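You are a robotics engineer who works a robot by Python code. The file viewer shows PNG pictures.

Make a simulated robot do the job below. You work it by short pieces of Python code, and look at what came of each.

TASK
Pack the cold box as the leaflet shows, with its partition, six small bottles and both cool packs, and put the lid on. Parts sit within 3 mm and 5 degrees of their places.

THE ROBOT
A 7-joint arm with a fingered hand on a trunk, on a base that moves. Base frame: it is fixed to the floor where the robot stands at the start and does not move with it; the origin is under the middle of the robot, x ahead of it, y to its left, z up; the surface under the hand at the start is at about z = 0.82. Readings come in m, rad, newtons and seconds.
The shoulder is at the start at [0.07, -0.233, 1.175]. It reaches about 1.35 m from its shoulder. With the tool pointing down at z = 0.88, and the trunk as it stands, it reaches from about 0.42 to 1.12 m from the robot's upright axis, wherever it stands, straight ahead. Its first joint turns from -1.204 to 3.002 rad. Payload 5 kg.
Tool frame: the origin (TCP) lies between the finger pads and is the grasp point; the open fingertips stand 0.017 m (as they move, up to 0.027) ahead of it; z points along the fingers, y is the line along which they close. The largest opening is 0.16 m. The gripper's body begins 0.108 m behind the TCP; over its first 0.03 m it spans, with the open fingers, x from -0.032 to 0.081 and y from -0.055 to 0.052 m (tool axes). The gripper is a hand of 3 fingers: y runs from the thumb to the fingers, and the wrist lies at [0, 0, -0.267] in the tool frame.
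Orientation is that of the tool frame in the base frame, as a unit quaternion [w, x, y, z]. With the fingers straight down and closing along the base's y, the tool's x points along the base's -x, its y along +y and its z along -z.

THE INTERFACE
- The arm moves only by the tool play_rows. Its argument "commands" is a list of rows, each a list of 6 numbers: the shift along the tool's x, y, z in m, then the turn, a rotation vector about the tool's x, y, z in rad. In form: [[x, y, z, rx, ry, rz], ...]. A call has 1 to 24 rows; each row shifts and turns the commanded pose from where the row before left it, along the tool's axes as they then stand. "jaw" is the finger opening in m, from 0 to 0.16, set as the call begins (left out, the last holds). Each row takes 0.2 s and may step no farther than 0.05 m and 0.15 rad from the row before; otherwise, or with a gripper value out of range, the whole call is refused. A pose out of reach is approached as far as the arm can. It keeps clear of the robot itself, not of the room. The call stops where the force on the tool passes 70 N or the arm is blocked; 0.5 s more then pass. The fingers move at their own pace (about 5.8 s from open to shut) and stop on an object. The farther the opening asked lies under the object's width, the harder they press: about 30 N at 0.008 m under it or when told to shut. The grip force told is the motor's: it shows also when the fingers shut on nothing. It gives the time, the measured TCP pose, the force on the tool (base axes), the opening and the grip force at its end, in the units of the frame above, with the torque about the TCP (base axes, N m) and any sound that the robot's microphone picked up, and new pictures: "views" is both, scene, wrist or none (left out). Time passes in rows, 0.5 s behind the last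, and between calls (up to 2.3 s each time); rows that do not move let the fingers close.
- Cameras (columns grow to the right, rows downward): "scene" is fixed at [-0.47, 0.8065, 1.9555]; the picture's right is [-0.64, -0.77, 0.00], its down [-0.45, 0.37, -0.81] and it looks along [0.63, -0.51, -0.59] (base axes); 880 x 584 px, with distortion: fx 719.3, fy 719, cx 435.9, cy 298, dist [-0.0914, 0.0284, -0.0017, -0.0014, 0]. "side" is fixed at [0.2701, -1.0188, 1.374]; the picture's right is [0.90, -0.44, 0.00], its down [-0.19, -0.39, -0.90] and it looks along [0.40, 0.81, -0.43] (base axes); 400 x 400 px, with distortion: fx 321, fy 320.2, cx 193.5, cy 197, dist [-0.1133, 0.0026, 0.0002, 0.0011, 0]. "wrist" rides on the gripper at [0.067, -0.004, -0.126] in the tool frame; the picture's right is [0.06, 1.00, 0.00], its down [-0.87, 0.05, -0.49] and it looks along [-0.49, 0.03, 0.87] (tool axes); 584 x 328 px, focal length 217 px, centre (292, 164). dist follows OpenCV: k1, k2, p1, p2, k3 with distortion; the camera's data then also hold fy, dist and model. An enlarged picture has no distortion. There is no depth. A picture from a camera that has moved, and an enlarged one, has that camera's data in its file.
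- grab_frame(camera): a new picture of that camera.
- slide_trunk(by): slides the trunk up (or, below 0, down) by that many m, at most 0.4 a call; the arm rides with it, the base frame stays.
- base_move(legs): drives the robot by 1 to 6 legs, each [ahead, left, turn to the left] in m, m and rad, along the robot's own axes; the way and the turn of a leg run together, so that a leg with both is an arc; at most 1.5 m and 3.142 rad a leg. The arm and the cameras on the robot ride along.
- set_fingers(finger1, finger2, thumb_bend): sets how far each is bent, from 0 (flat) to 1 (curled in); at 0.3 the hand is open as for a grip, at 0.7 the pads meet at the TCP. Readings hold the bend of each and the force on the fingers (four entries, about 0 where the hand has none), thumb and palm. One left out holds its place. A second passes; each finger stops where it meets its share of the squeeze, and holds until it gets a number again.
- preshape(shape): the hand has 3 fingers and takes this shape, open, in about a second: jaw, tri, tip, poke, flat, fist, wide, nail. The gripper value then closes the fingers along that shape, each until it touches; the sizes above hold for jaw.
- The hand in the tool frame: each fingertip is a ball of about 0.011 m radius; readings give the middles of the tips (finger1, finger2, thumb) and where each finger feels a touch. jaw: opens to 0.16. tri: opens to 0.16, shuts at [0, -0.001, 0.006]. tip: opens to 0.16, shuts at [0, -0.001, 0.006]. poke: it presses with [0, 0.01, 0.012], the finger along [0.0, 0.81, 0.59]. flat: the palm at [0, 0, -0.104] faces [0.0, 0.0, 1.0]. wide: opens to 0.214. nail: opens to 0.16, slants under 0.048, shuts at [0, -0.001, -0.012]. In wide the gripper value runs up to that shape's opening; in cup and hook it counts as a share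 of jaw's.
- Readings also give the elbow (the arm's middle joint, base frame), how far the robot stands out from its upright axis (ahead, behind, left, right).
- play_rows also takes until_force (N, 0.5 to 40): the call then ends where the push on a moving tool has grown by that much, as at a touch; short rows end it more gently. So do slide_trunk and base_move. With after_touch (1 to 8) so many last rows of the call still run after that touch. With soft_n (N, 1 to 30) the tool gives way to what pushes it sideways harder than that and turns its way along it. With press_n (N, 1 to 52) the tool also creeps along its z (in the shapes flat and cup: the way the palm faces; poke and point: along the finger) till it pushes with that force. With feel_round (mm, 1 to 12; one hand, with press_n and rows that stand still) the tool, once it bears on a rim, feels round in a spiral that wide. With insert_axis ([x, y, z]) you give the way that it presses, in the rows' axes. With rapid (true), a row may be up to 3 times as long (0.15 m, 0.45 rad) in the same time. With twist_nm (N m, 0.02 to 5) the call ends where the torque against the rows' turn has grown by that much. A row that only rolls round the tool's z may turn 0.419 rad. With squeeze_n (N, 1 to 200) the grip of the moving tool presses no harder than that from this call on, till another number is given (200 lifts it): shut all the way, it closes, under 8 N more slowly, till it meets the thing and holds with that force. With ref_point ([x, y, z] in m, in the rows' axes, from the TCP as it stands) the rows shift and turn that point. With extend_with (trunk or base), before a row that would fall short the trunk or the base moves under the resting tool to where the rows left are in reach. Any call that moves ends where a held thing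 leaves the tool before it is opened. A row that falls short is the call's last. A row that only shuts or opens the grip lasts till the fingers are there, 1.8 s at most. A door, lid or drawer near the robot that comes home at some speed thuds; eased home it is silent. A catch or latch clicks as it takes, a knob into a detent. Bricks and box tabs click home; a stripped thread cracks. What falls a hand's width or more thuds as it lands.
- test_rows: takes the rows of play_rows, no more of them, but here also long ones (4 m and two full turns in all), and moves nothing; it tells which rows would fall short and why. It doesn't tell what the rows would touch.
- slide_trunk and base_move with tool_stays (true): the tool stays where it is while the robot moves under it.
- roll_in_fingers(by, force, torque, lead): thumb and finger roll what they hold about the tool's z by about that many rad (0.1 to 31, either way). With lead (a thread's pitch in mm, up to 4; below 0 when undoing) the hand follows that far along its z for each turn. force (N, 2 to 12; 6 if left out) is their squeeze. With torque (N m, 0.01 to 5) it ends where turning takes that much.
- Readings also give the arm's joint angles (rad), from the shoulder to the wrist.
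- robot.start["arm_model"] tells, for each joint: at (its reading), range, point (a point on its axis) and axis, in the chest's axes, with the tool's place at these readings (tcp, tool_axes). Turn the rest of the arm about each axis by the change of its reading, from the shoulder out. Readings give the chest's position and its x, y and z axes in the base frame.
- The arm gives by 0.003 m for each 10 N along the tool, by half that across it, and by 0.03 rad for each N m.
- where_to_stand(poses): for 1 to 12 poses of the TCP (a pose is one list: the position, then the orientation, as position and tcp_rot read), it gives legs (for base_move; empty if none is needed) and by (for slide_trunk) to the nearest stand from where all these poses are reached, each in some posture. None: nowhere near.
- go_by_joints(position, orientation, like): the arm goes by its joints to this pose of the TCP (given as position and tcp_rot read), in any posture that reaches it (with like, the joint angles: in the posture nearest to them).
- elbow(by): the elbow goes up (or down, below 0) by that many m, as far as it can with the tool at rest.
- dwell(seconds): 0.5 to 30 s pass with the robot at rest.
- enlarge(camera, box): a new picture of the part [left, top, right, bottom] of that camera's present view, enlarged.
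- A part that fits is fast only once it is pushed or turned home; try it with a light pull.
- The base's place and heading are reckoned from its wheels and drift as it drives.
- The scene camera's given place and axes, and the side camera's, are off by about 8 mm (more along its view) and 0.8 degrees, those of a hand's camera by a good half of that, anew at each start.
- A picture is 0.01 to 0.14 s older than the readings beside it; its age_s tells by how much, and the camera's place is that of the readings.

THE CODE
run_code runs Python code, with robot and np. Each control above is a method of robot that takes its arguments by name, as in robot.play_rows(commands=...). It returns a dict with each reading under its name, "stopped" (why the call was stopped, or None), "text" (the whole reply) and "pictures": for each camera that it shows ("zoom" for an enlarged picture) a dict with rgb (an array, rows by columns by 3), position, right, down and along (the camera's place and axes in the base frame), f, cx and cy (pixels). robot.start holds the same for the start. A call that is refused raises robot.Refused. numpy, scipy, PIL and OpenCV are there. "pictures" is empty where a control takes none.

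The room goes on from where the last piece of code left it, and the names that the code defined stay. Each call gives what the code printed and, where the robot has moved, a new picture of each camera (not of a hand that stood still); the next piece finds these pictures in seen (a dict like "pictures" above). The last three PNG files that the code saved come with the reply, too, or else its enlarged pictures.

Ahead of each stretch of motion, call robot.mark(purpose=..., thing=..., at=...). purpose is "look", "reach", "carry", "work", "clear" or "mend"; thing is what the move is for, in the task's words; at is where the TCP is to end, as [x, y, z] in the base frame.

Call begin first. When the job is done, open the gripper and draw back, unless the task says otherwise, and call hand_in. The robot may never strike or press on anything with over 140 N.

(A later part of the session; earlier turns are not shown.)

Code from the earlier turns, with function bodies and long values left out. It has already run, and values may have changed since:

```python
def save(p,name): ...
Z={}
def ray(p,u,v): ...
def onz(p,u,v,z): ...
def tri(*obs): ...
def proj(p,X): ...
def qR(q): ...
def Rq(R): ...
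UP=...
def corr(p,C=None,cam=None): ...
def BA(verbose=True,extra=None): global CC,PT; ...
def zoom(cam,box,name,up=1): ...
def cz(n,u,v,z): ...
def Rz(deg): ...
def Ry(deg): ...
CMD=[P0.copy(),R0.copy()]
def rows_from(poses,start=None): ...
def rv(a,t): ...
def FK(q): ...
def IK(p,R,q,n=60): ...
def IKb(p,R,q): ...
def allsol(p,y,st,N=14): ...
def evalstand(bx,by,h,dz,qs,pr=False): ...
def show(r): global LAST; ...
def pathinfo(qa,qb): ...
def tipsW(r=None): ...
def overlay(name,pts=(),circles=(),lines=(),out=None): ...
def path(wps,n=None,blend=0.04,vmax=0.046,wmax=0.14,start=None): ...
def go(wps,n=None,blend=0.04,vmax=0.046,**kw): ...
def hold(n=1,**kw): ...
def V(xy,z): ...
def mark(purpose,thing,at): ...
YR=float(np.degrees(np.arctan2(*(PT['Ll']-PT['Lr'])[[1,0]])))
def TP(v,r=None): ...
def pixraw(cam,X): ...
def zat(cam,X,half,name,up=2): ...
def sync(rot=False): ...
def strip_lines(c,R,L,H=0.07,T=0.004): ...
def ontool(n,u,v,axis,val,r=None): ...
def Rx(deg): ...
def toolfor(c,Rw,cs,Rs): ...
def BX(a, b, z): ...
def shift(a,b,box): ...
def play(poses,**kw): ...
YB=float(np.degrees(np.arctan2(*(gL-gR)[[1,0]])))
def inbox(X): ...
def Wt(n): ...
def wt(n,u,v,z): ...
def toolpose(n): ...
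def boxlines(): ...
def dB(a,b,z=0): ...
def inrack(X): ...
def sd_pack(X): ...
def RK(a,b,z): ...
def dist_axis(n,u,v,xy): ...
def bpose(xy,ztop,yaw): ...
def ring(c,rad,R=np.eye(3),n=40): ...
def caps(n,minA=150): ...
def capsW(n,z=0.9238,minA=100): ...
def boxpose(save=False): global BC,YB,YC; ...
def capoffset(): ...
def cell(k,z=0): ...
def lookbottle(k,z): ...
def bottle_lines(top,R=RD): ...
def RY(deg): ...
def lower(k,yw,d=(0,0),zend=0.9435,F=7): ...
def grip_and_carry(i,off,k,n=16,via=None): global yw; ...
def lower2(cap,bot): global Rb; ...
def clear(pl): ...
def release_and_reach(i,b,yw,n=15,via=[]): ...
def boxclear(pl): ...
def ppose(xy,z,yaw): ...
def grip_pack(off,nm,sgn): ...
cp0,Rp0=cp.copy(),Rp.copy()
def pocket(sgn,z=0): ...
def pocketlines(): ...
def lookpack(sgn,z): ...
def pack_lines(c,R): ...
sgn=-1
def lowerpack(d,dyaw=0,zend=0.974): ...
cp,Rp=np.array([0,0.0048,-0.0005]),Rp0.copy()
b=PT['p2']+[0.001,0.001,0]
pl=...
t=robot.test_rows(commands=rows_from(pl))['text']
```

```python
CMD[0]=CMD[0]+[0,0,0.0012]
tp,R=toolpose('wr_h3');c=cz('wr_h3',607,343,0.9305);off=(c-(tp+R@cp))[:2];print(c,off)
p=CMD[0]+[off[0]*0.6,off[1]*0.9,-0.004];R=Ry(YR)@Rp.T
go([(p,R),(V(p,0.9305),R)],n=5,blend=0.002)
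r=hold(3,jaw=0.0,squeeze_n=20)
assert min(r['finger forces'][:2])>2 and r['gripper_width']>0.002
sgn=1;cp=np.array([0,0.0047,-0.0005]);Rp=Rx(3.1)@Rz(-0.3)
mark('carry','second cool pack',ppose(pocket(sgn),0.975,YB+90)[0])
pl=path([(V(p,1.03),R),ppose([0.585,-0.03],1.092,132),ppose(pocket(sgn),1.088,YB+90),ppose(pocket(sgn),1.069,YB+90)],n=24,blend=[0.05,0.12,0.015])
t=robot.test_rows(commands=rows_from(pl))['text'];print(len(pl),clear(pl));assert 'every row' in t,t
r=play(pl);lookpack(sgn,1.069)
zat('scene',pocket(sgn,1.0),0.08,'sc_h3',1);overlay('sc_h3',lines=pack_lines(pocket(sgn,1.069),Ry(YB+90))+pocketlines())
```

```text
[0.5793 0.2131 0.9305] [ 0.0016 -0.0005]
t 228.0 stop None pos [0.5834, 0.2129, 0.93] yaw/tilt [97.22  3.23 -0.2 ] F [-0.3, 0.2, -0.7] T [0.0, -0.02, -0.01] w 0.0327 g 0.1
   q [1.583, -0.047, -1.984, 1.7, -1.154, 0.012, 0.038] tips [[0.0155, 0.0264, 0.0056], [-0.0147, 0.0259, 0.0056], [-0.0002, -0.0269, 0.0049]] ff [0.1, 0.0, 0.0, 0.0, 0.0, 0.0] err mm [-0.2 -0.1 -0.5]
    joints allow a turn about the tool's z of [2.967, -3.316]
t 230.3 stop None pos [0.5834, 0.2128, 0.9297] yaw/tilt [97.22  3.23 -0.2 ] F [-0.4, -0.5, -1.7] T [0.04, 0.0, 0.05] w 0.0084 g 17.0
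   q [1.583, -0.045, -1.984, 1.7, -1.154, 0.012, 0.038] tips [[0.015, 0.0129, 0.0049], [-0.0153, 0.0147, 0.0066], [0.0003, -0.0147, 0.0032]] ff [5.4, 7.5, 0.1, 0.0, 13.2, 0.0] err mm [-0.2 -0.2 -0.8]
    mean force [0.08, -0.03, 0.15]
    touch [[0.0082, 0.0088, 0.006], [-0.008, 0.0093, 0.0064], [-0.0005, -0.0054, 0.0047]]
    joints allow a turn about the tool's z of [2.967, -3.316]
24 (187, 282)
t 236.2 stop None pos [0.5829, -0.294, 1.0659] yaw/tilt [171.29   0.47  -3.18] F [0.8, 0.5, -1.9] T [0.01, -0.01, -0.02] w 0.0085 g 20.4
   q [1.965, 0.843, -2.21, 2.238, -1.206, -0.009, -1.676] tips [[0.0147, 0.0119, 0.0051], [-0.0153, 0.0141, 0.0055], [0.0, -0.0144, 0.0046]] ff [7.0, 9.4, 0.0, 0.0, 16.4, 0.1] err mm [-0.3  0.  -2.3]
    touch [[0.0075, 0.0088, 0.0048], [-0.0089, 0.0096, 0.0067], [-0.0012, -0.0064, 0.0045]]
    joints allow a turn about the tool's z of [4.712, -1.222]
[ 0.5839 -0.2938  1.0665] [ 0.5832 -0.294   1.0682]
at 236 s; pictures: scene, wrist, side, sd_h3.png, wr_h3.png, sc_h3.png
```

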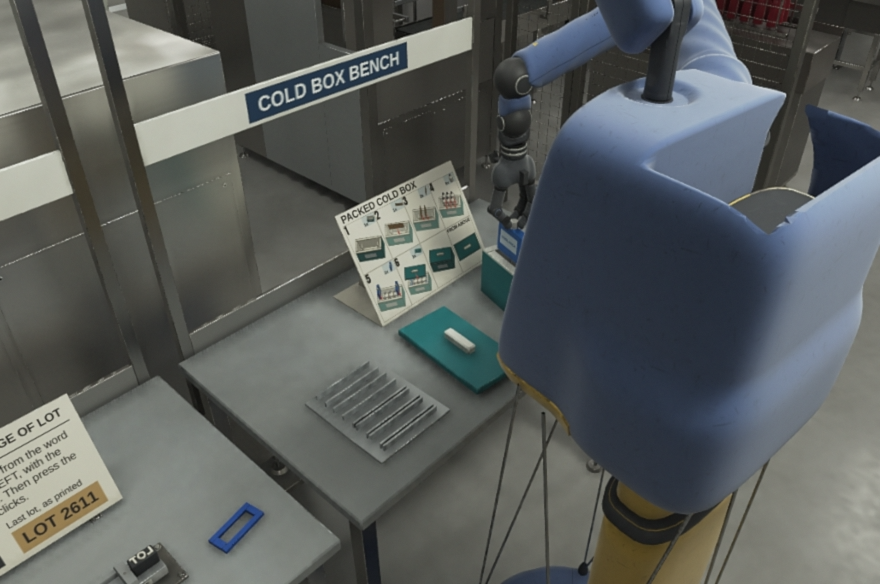

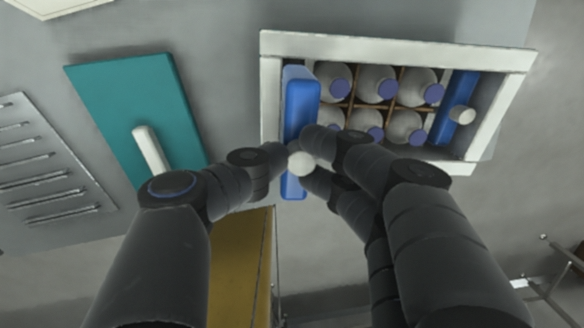

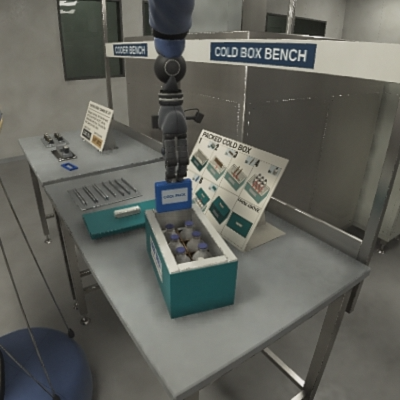

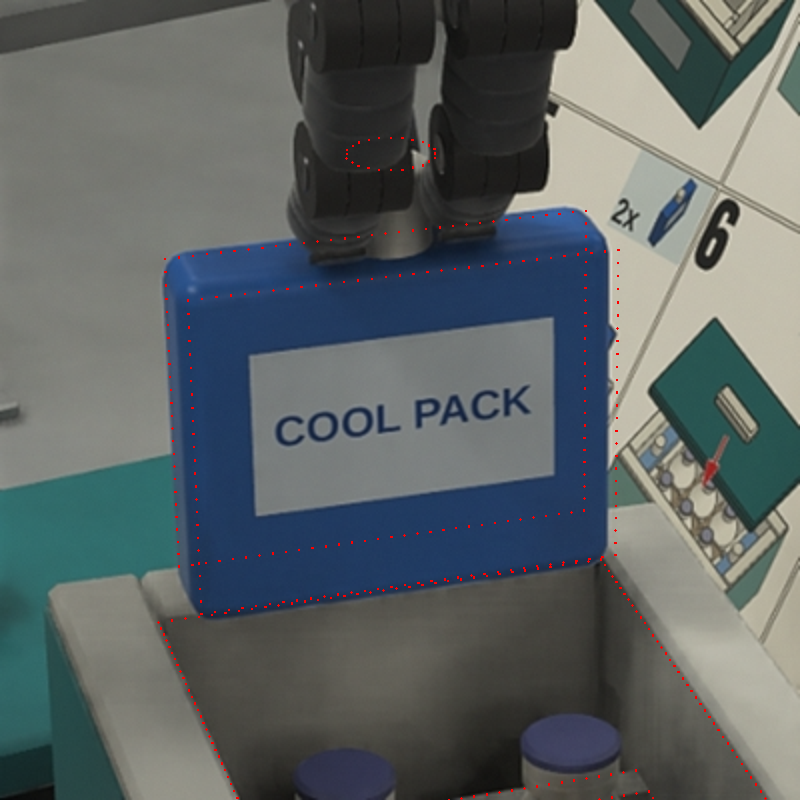

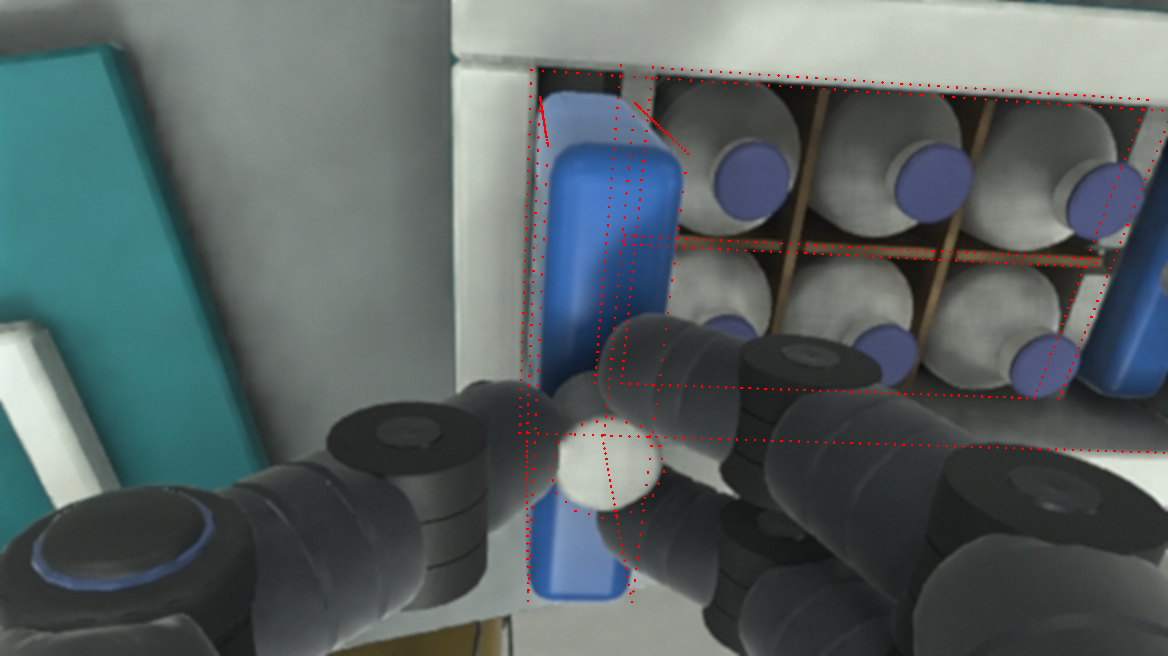

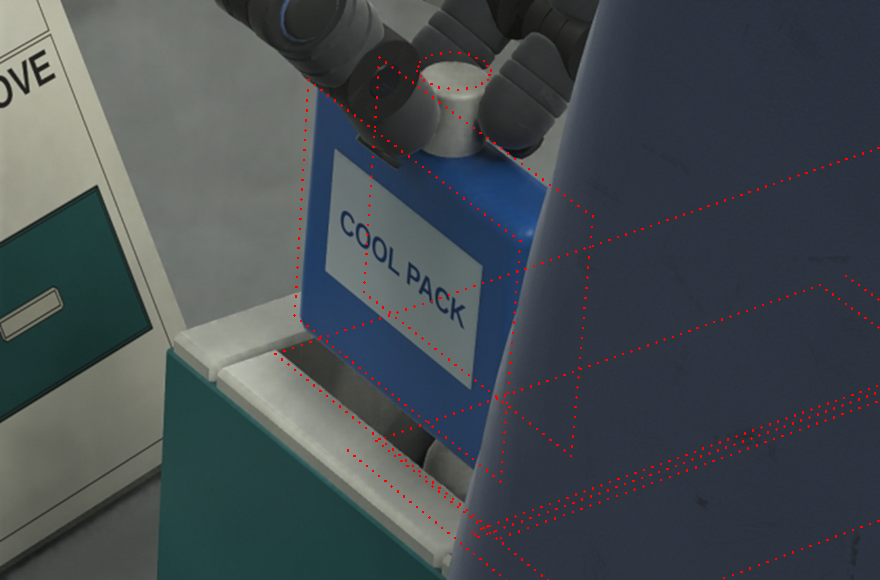

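```python
CMD[0]=CMD[0]+[0,0,-0.0013]
r=lowerpack((0.0,-1.0),0.0,0.9738)
lookpack(sgn,0.9745);boxpose()
```

```text
t 240.7 stop None pos [0.5838, -0.294, 0.9742] yaw/tilt [171.18   0.59  -3.17] F [-0.5, -0.2, -1.5] T [0.0, -0.02, 0.02] w 0.0087 g 19.7
   q [1.777, 0.834, -2.194, 2.164, -1.161, -0.15, -1.726] tips [[0.0147, 0.0119, 0.0051], [-0.0153, 0.0141, 0.0055], [0.0, -0.0144, 0.0046]] ff [7.1, 9.7, 0.1, 0.0, 17.1, 0.0] err mm [0.8 1.  0.4]
    touch [[0.0077, 0.0094, 0.0048], [-0.0091, 0.0096, 0.0057], [-0.0009, -0.0056, 0.0049]]
    joints allow a turn about the tool's z of [4.712, -1.222]
[ 0.5852 -0.2935  0.9749] [ 0.583  -0.295   0.9738]
box [ 0.5667 -0.4044] 81.53 n 4 res 0.8
at 241 s; pictures: scene, wrist, side, sd_h3.png, wr_h3.png
```

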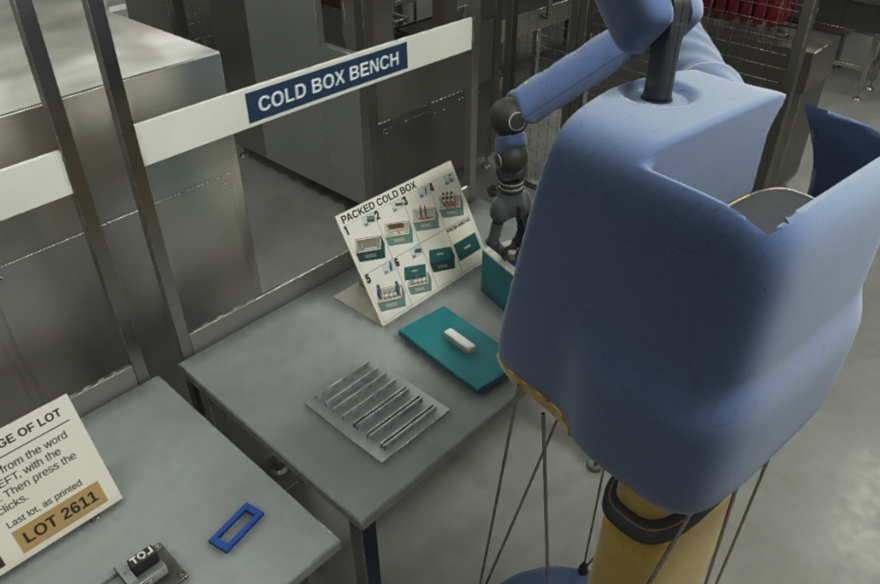

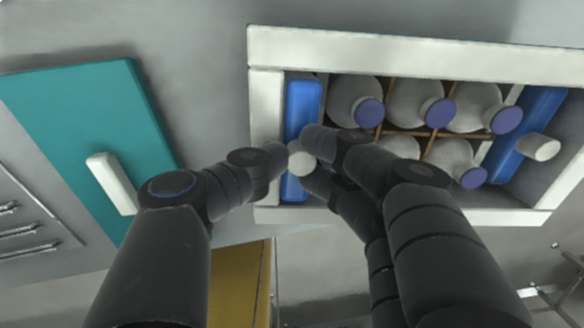

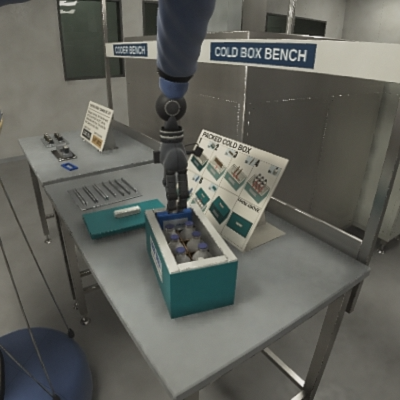

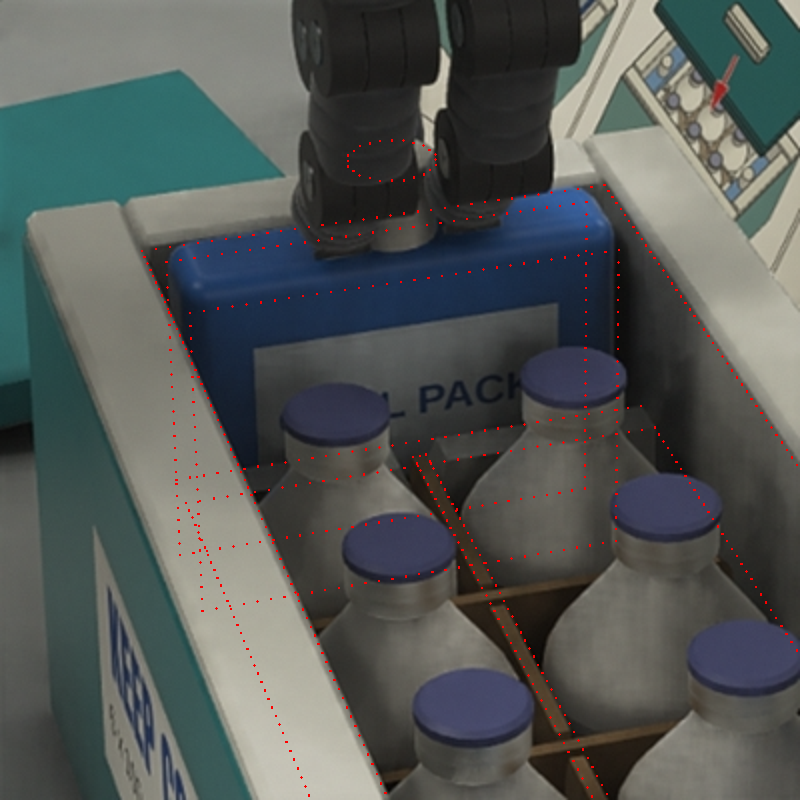

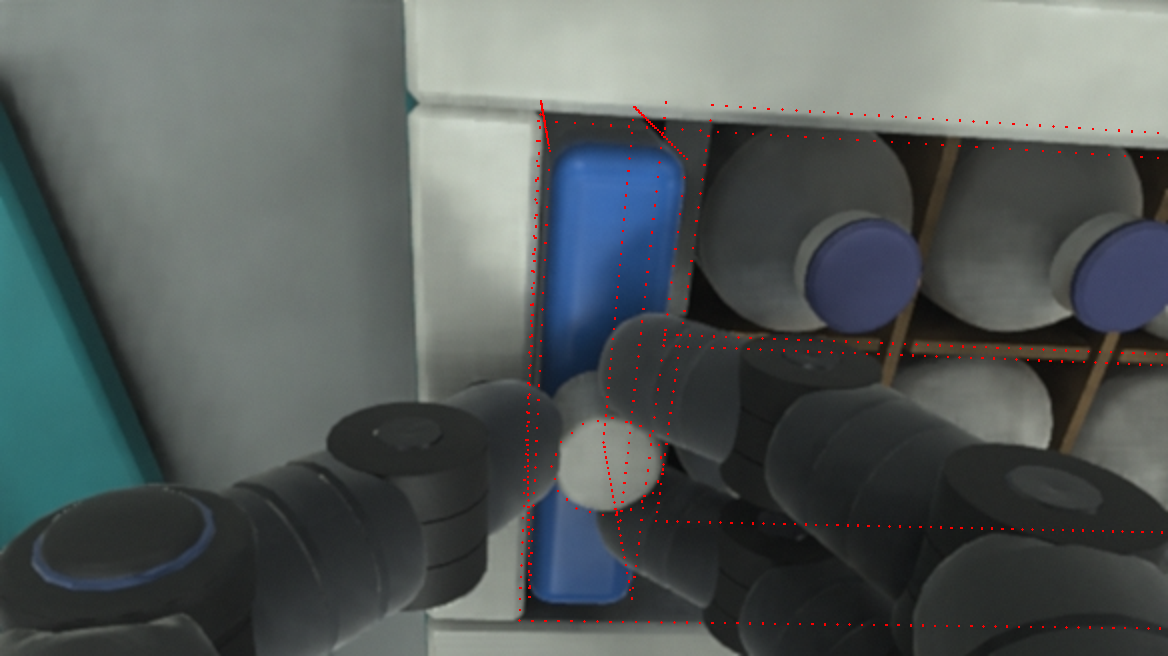

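```python
BC=np.array([0.5669,-0.4036])
mark('clear','second cool pack',V(CMD[0],1.02))
r=hold(1,jaw=0.022)
lookpack(sgn,0.9445)
zoom('scene',[395,300,525,395],'sc_lid2',2)
```

```text
t 242.0 stop None pos [0.5845, -0.2949, 0.9755] yaw/tilt [171.3    0.57  -2.94] F [-0.9, -0.8, 4.6] T [0.06, 0.0, 0.02] w 0.0241 g 0.0
   q [1.778, 0.838, -2.192, 2.162, -1.159, -0.147, -1.731] tips [[0.0148, 0.0212, 0.0063], [-0.0155, 0.0219, 0.0058], [-0.0004, -0.0242, 0.0045]] ff [0.1, 0.0, 0.0, 0.0, 3.9, 0.1] err mm [1.5 0.1 1.7]
    mean force [-0.3, -0.66, 1.46]
    touch [None, None, [0.0023, -0.0254, 0.0172]]
    joints allow a turn about the tool's z of [4.712, -1.222]
[ 0.5847 -0.2948  0.9767] [ 0.583  -0.295   0.9738]
at 242 s; pictures: scene, wrist, side, sd_h3.png, wr_h3.png, sc_lid2.png
```

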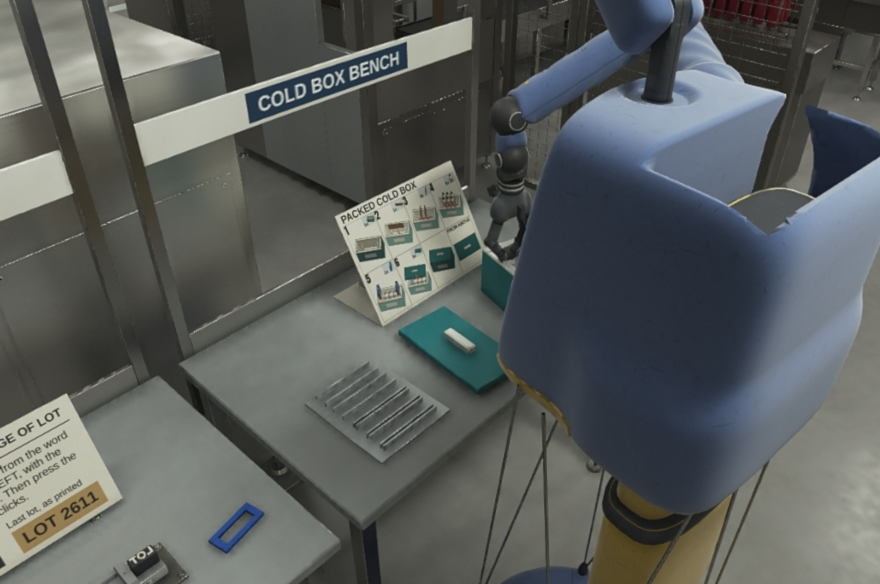

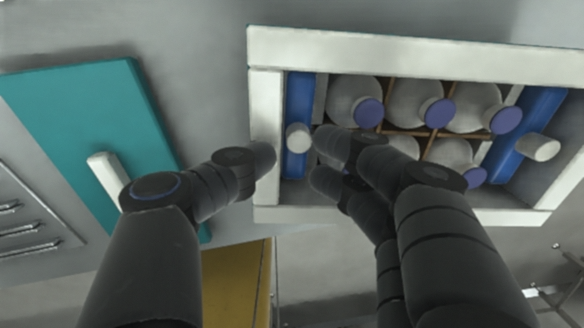

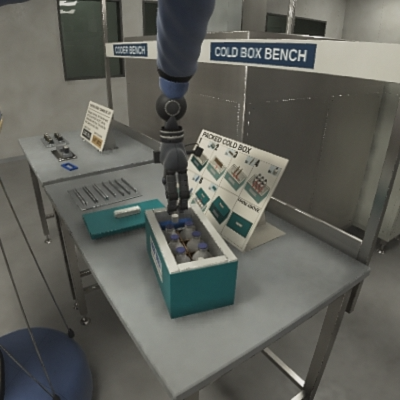

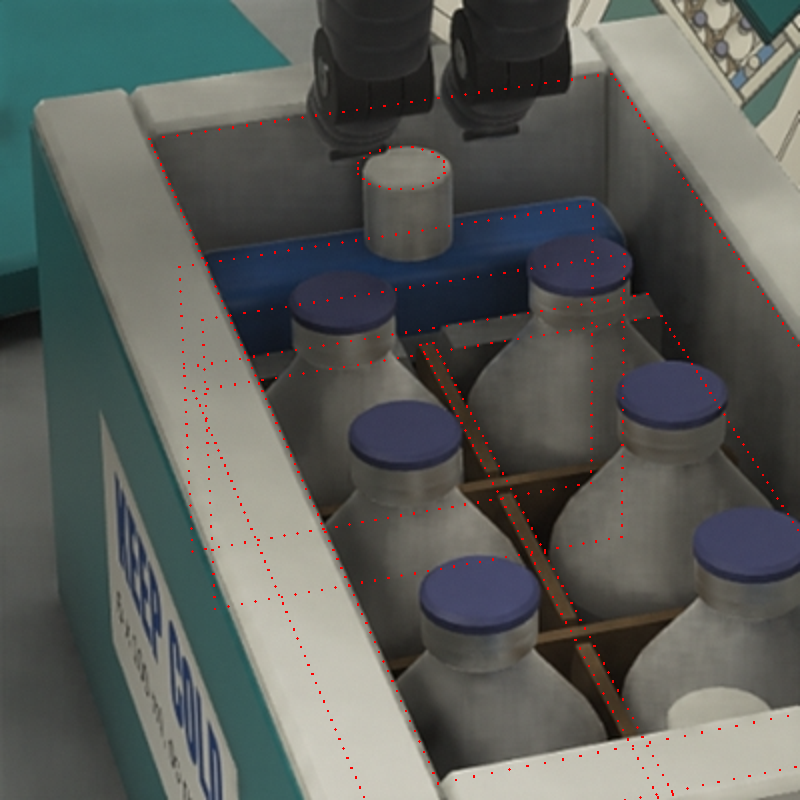

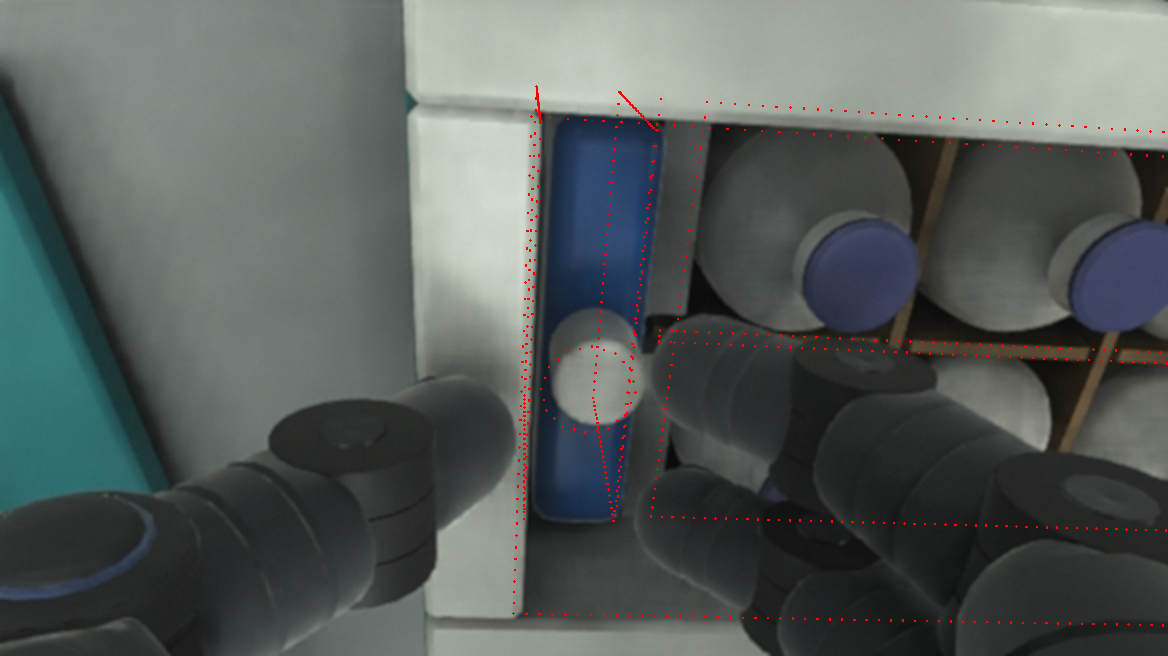

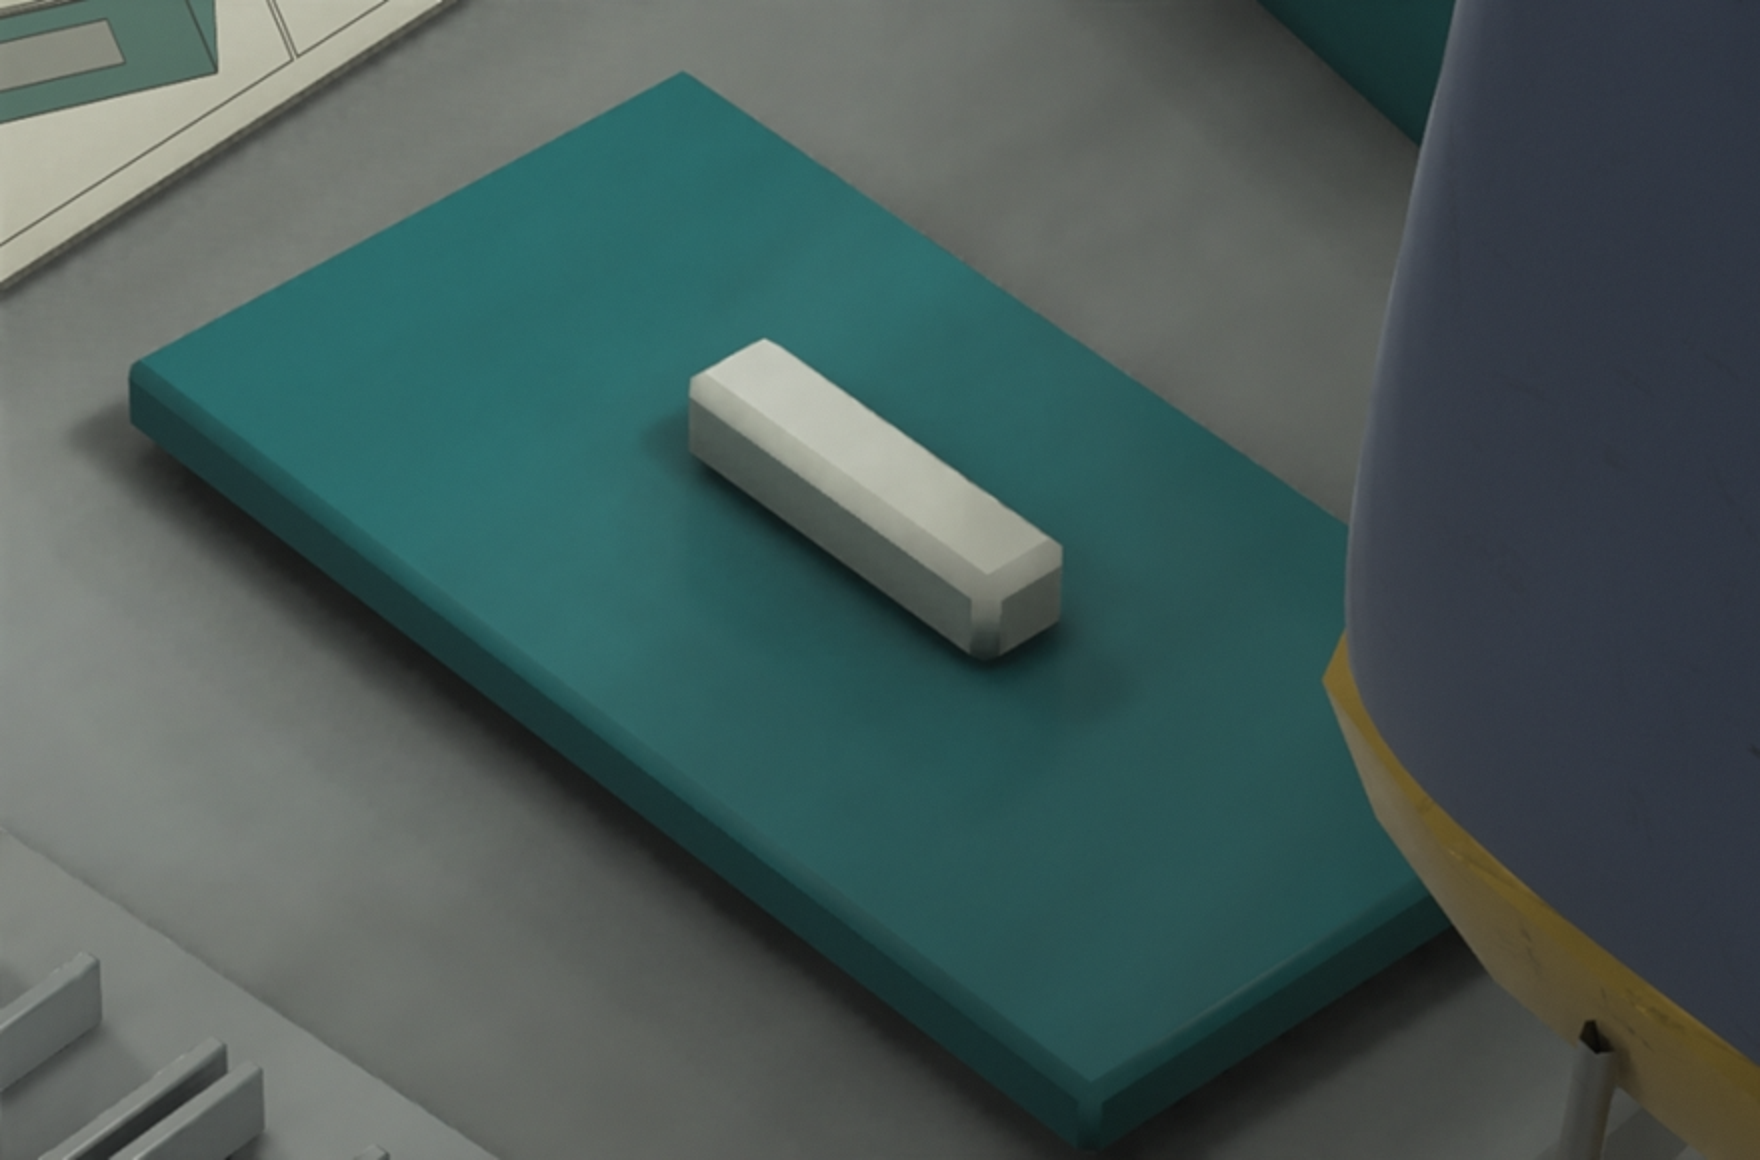

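```python
def T2(a,b): return tri((corr(Z[a[0]]),a[1]/UP[a[0]],a[2]/UP[a[0]]),(corr(Z[b[0]]),b[1]/UP[b[0]],b[2]/UP[b[0]]))
print(T2(('sc_lid2',987,574),('sd_rack',757,953)),T2(('sc_lid2',709,371),('sd_rack',1109,877)))
print(T2(('sc_lid2',148,360),('sd_lid',686,233)),T2(('sc_lid2',1090,1080),('sd_lid',29,373)))
print('side face',T2(('sc_lid2',1003,600),('sd_rack',744,979)),T2(('sc_lid2',1001,655),('sd_rack',749,1030)))
zl=0.8472;zh=0.8685
A,B,C=[cz('sc_lid2',*uv,zl) for uv in [(148,360),(683,70),(1090,1080)]]
print(A,B,C,(B+C)/2,np.linalg.norm(A-B),np.linalg.norm(A-C),np.degrees(np.arctan2(*(A-C)[[1,0]])),np.degrees(np.arctan2(*(A-B)[[1,0]])))
H=np.array([cz('sc_lid2',*uv,zh) for uv in [(709,371),(765,338),(1046,537),(987,574)]]);print(H,H.mean(0))
zat('side',[0.42,-0.13,0.835],0.07,'sd_h3',2)
zoom('wrist',[420,50,584,220],'wr_h3',2);overlay('wr_h3',lines=pack_lines(pocket(-1,0.9445),Ry(YB+90))+pocketlines())
```

```text
(array([ 0.4674, -0.056 ,  0.8688]), [0.2, 0.2]) (array([ 0.5493, -0.0548,  0.8688]), [0.4, 0.4])
(array([0.6442, 0.0129, 0.847 ]), [0.2, 0.2]) (array([0.3685, 0.006 , 0.8467]), [0.1, 0.1])
side face (array([ 0.4638, -0.0572,  0.8638]), [0.4, 0.4]) (array([ 0.4636, -0.0569,  0.8504]), [0.2, 0.2])
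[0.6436 0.0132 0.8472] [ 0.649  -0.1322  0.8472] [0.3682 0.0064 0.8472] [ 0.5086 -0.0629  0.8472] 0.1454712297399721 0.2754948179907289 1.4148776874015976 92.10677600688197
[[ 0.549  -0.0549  0.8685]
 [ 0.5499 -0.0701  0.8685]
 [ 0.469  -0.0724  0.8685]
 [ 0.468  -0.0563  0.8685]] [ 0.509  -0.0634  0.8685]
at 242 s; pictures: sd_h3.png, wr_h3.png
```

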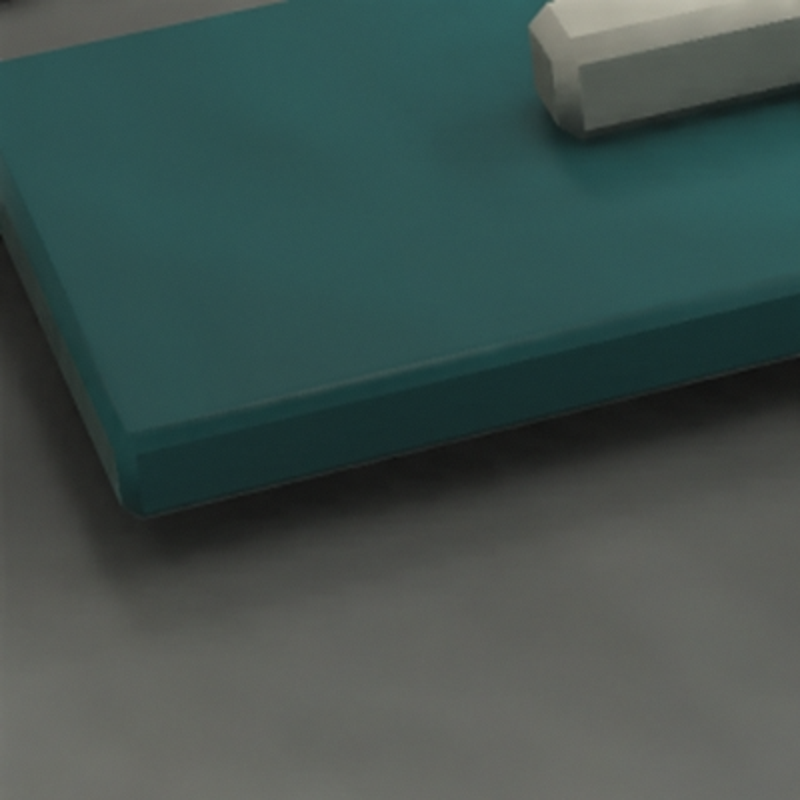

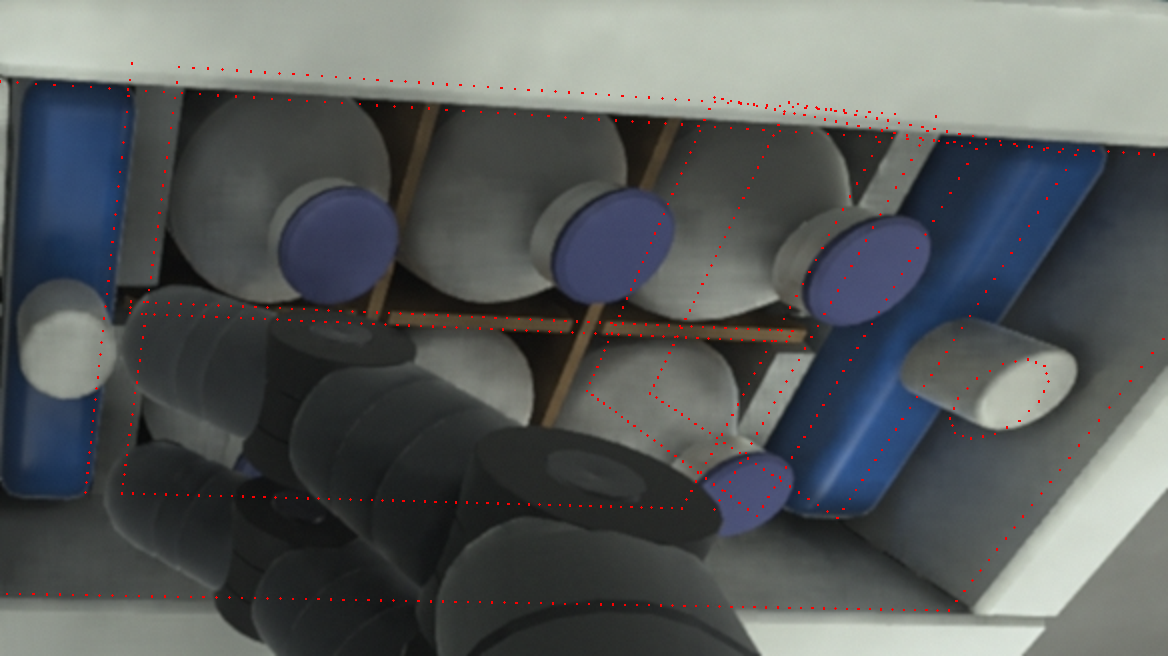

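```python
LID=np.array([0.5090,-0.0631]);YL=181.6
cl=np.array([0,0.0012,-0.0025]);Rl=Rx(2.0)
def lpose(xy,z,yaw): return toolfor(V(xy,z),Ry(yaw),cl,Rl)
mark('reach','lid',lpose(LID,0.869,YL)[0])
pl=path([(V(CMD[0],1.01),CMD[1]),lpose([0.535,-0.14],0.995,178),lpose(LID,0.945,YL),lpose(LID,0.898,YL)],n=14,blend=[0.025,0.05,0.035])
t=robot.test_rows(commands=rows_from(pl))['text'];print(len(pl),boxclear(pl[2:]));assert 'every row' in t,t
r=play(pl)
def lid_lines(c,R):
    L=[]
    for a,b,z in [(.041,.008,0),(.1378,.0727,.022),(.1408,.0757,.039)]:
        P=[c+R@np.array(v) for v in [(-a,-b,z),(a,-b,z),(a,b,z),(-a,b,z)]];L+=[(P[i],P[(i+1)%4]) for i in range(4)]
    return L
zoom('wrist',[130,20,450,260],'wr_h3',2);print(toolpose('wr_h3')[0],CMD[0]);overlay('wr_h3',lines=lid_lines(V(LID,0.869),Ry(YL)))
boxpose();BC=np.array([0.5669,-0.4036])
zoom('side',[145,198,240,285],'sd_h3',3)
for x in capsW('sd_h3',0.9438,60): print(inbox(x[0]),x[1])
overlay('sd_h3',lines=ring(pocket(-1,.944),.01,n=12)+ring(pocket(1,.944),.01,n=12)+boxlines()[:4])
```

```text
14 29
t 245.7 stop None pos [0.5097, -0.0603, 0.8969] yaw/tilt [-178.17   -0.14   -1.83] F [0.2, -0.1, 0.1] T [0.03, -0.01, 0.02] w 0.0225 g 0.0
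   q [1.578, 0.377, -2.136, 2.161, -1.121, -0.298, -1.452] tips [[0.0148, 0.0212, 0.0063], [-0.0155, 0.0219, 0.0058], [-0.0005, -0.0237, 0.0049]] ff [0.0, 0.0, 0.0, 0.1, 0.0, 0.1] err mm [0.7 1.7 1.4]
    joints allow a turn about the tool's z of [4.538, -1.571]
[ 0.5108 -0.0609  0.8965] [ 0.509  -0.062   0.8955]
box [ 0.5667 -0.4045] 81.51 n 4 res 0.9
[ 25.7  54.5 943.8] 587
[-26.8  54.2 943.8] 592
[ 28.3  -0.7 943.8] 664
[-27.5   0.6 943.8] 684
[ 26.  -56.  943.8] 790
[-28.4 -56.6 943.8] 826
at 246 s; pictures: scene, wrist, side, wr_h3.png, sd_h3.png
```

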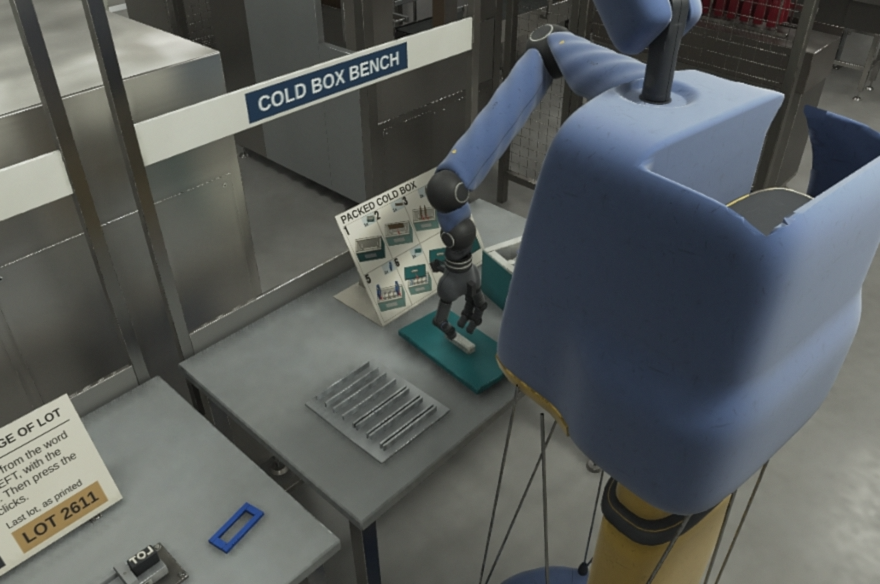

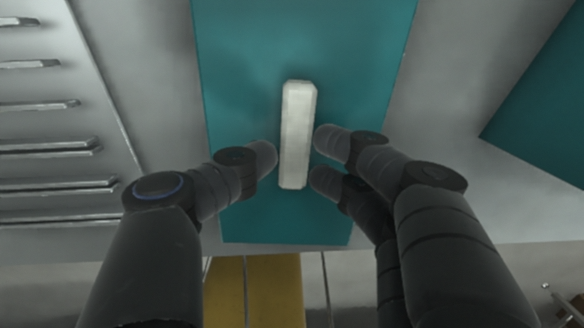

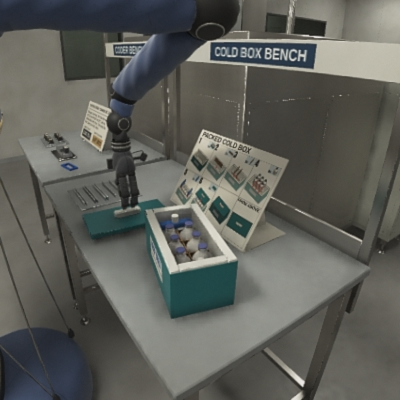

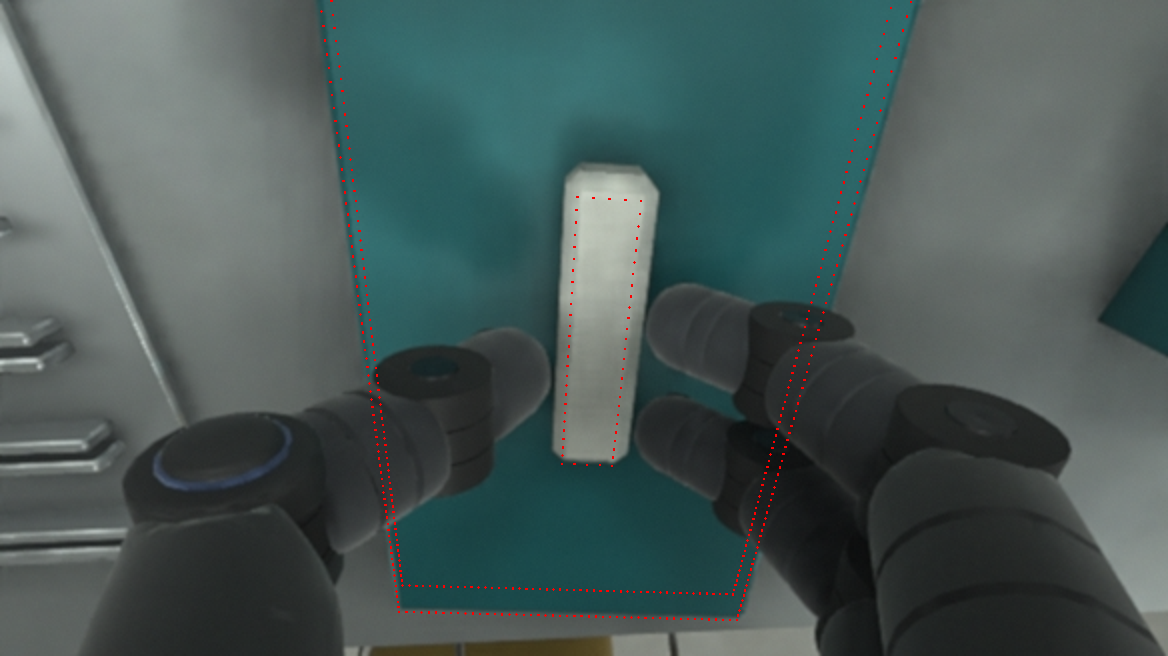

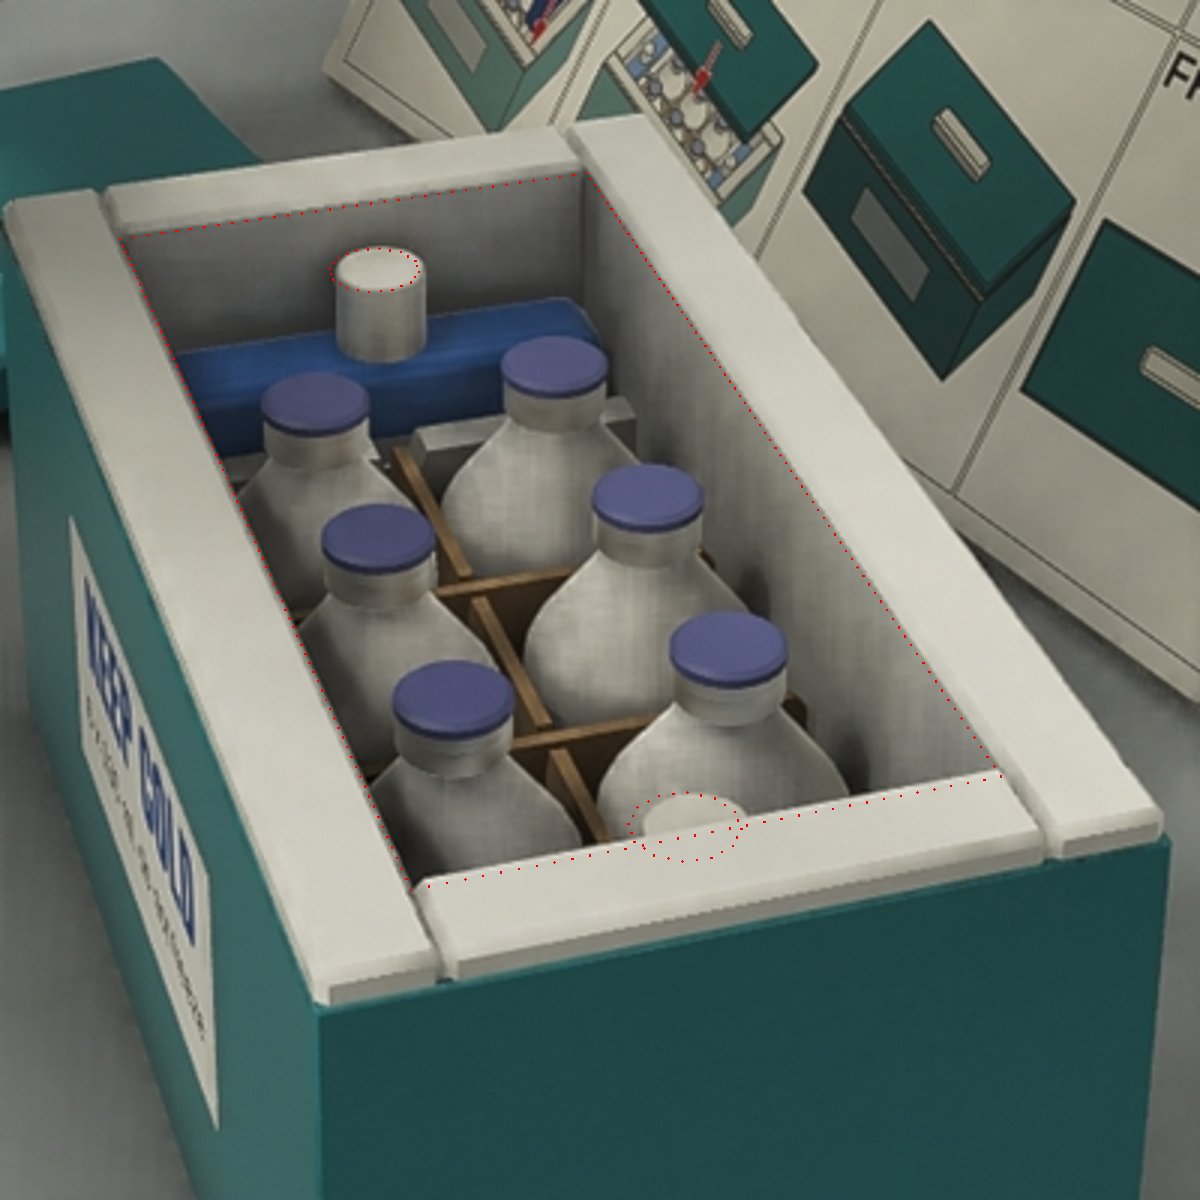

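```python
CMD[0]=CMD[0]+[0.0008,0.0012,0.0011];CMD[1]=Rz(0.1)@CMD[1]
r=go([lpose(LID+[0.0005,-0.0003],0.869,YL)],n=8,jaw=0.040)
r=hold(3,jaw=0.0,squeeze_n=25)
assert min(r['finger forces'][:2])>2 and r['gripper_width']>0.015
zoom('wrist',[130,20,450,260],'wr_g',2)
mark('carry','lid',lpose(BC,0.997,YB)[0])
pl=path([(V(CMD[0],0.905),CMD[1]),lpose(LID+[0.005,-0.015],1.04,158),lpose(BC,1.035,YB),lpose(BC,1.011,YB)],n=22,blend=[0.015,0.06,0.018])
def lidclear(pl):
    G=np.array([[a,b,0.049-0.0025] for a in np.linspace(-.141,.141,15) for b in np.linspace(-.076,.076,9)]);o=[]
    for p,R in pl:
        X=(Rz(90-YB)@(p+G@(R@Rl).T-V(BC,0)).T).T
        o.append(round(1000*np.linalg.norm(np.maximum(np.abs(X-[0,0,0.8875])-[0.075,0.1415,0.0675],0),axis=1).min()))
    return o
t=robot.test_rows(commands=rows_from(pl))['text'];lc=lidclear(pl);print(len(pl),lc);assert 'every row' in t and min(lc[:-3])>15,t
r=play(pl)
def looklid(z):
    zoom('wrist',[100,0,490,290],'wr_h3',2);print(toolpose('wr_h3')[0],CMD[0])
    zoom('side',[138,182,250,290],'sd_h3',3)
    zat('scene',BX(0.02,0.13,0.96),0.07,'sc_h3',1)
    for n in ['sd_h3','wr_h3','sc_h3']: overlay(n,lines=lid_lines(V(BC,z),Ry(YB)))
looklid(1.011)
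```

```text
t 247.8 stop None pos [0.5076, -0.0621, 0.8667] yaw/tilt [-178.17   -0.14   -1.83] F [-0.2, 1.3, 0.2] T [0.0, 0.04, 0.0] w 0.0404 g 0.0
   q [1.532, 0.375, -2.155, 2.126, -1.1, -0.335, -1.485] tips [[0.0156, 0.03, 0.0064], [-0.0156, 0.0302, 0.0057], [0.0005, -0.0315, 0.0057]] ff [0.0, 0.1, 0.1, 0.0, 0.0, 0.0] err mm [-1.9  0.2  0.2]
    joints allow a turn about the tool's z of [4.538, -1.571]
t 249.5 stop None pos [0.5077, -0.0621, 0.8663] yaw/tilt [-178.17   -0.14   -1.83] F [0.1, -0.5, -0.6] T [0.01, -0.03, 0.01] w 0.0199 g 24.9
   q [1.532, 0.375, -2.155, 2.126, -1.1, -0.337, -1.485] tips [[0.0142, 0.0206, 0.0063], [-0.015, 0.0211, 0.0061], [0.0003, -0.0202, 0.0039]] ff [12.0, 10.1, 0.0, 0.0, 22.1, 0.0] err mm [-1.8  0.2 -0.2]
    mean force [-0.04, -0.01, 0.26]
    touch [[0.0145, 0.0128, 0.0061], [-0.0147, 0.0127, 0.0065], [-0.0008, -0.0113, 0.0052]]
    joints allow a turn about the tool's z of [4.538, -1.571]
22 [114, 114, 112, 107, 90, 66, 46, 35, 35, 35, 34, 34, 33, 33, 33, 32, 32, 32, 31, 28, 13, 7]
t 254.4 stop None pos [0.5656, -0.4055, 1.0076] yaw/tilt [81.48  1.84  0.38] F [-0.4, -0.7, -0.7] T [0.05, 0.0, 0.05] w 0.0192 g 25.5
   q [1.798, 1.122, -2.122, 2.155, -1.241, -0.08, -0.435] tips [[0.0142, 0.0206, 0.0063], [-0.015, 0.0211, 0.0061], [-0.0001, -0.0197, 0.005]] ff [11.8, 10.4, 0.0, 0.1, 22.2, 0.0] err mm [-2.4 -1.7 -0.9]
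    touch [[0.0143, 0.0133, 0.0058], [-0.0154, 0.0136, 0.0061], [-0.0003, -0.0111, 0.0051]]
    joints allow a turn about the tool's z of [3.316, -2.443]
[ 0.5654 -0.4054  1.0067] [ 0.568  -0.4038  1.0085]
at 254 s; pictures: scene, wrist, side, sd_h3.png, wr_h3.png, sc_h3.png
```

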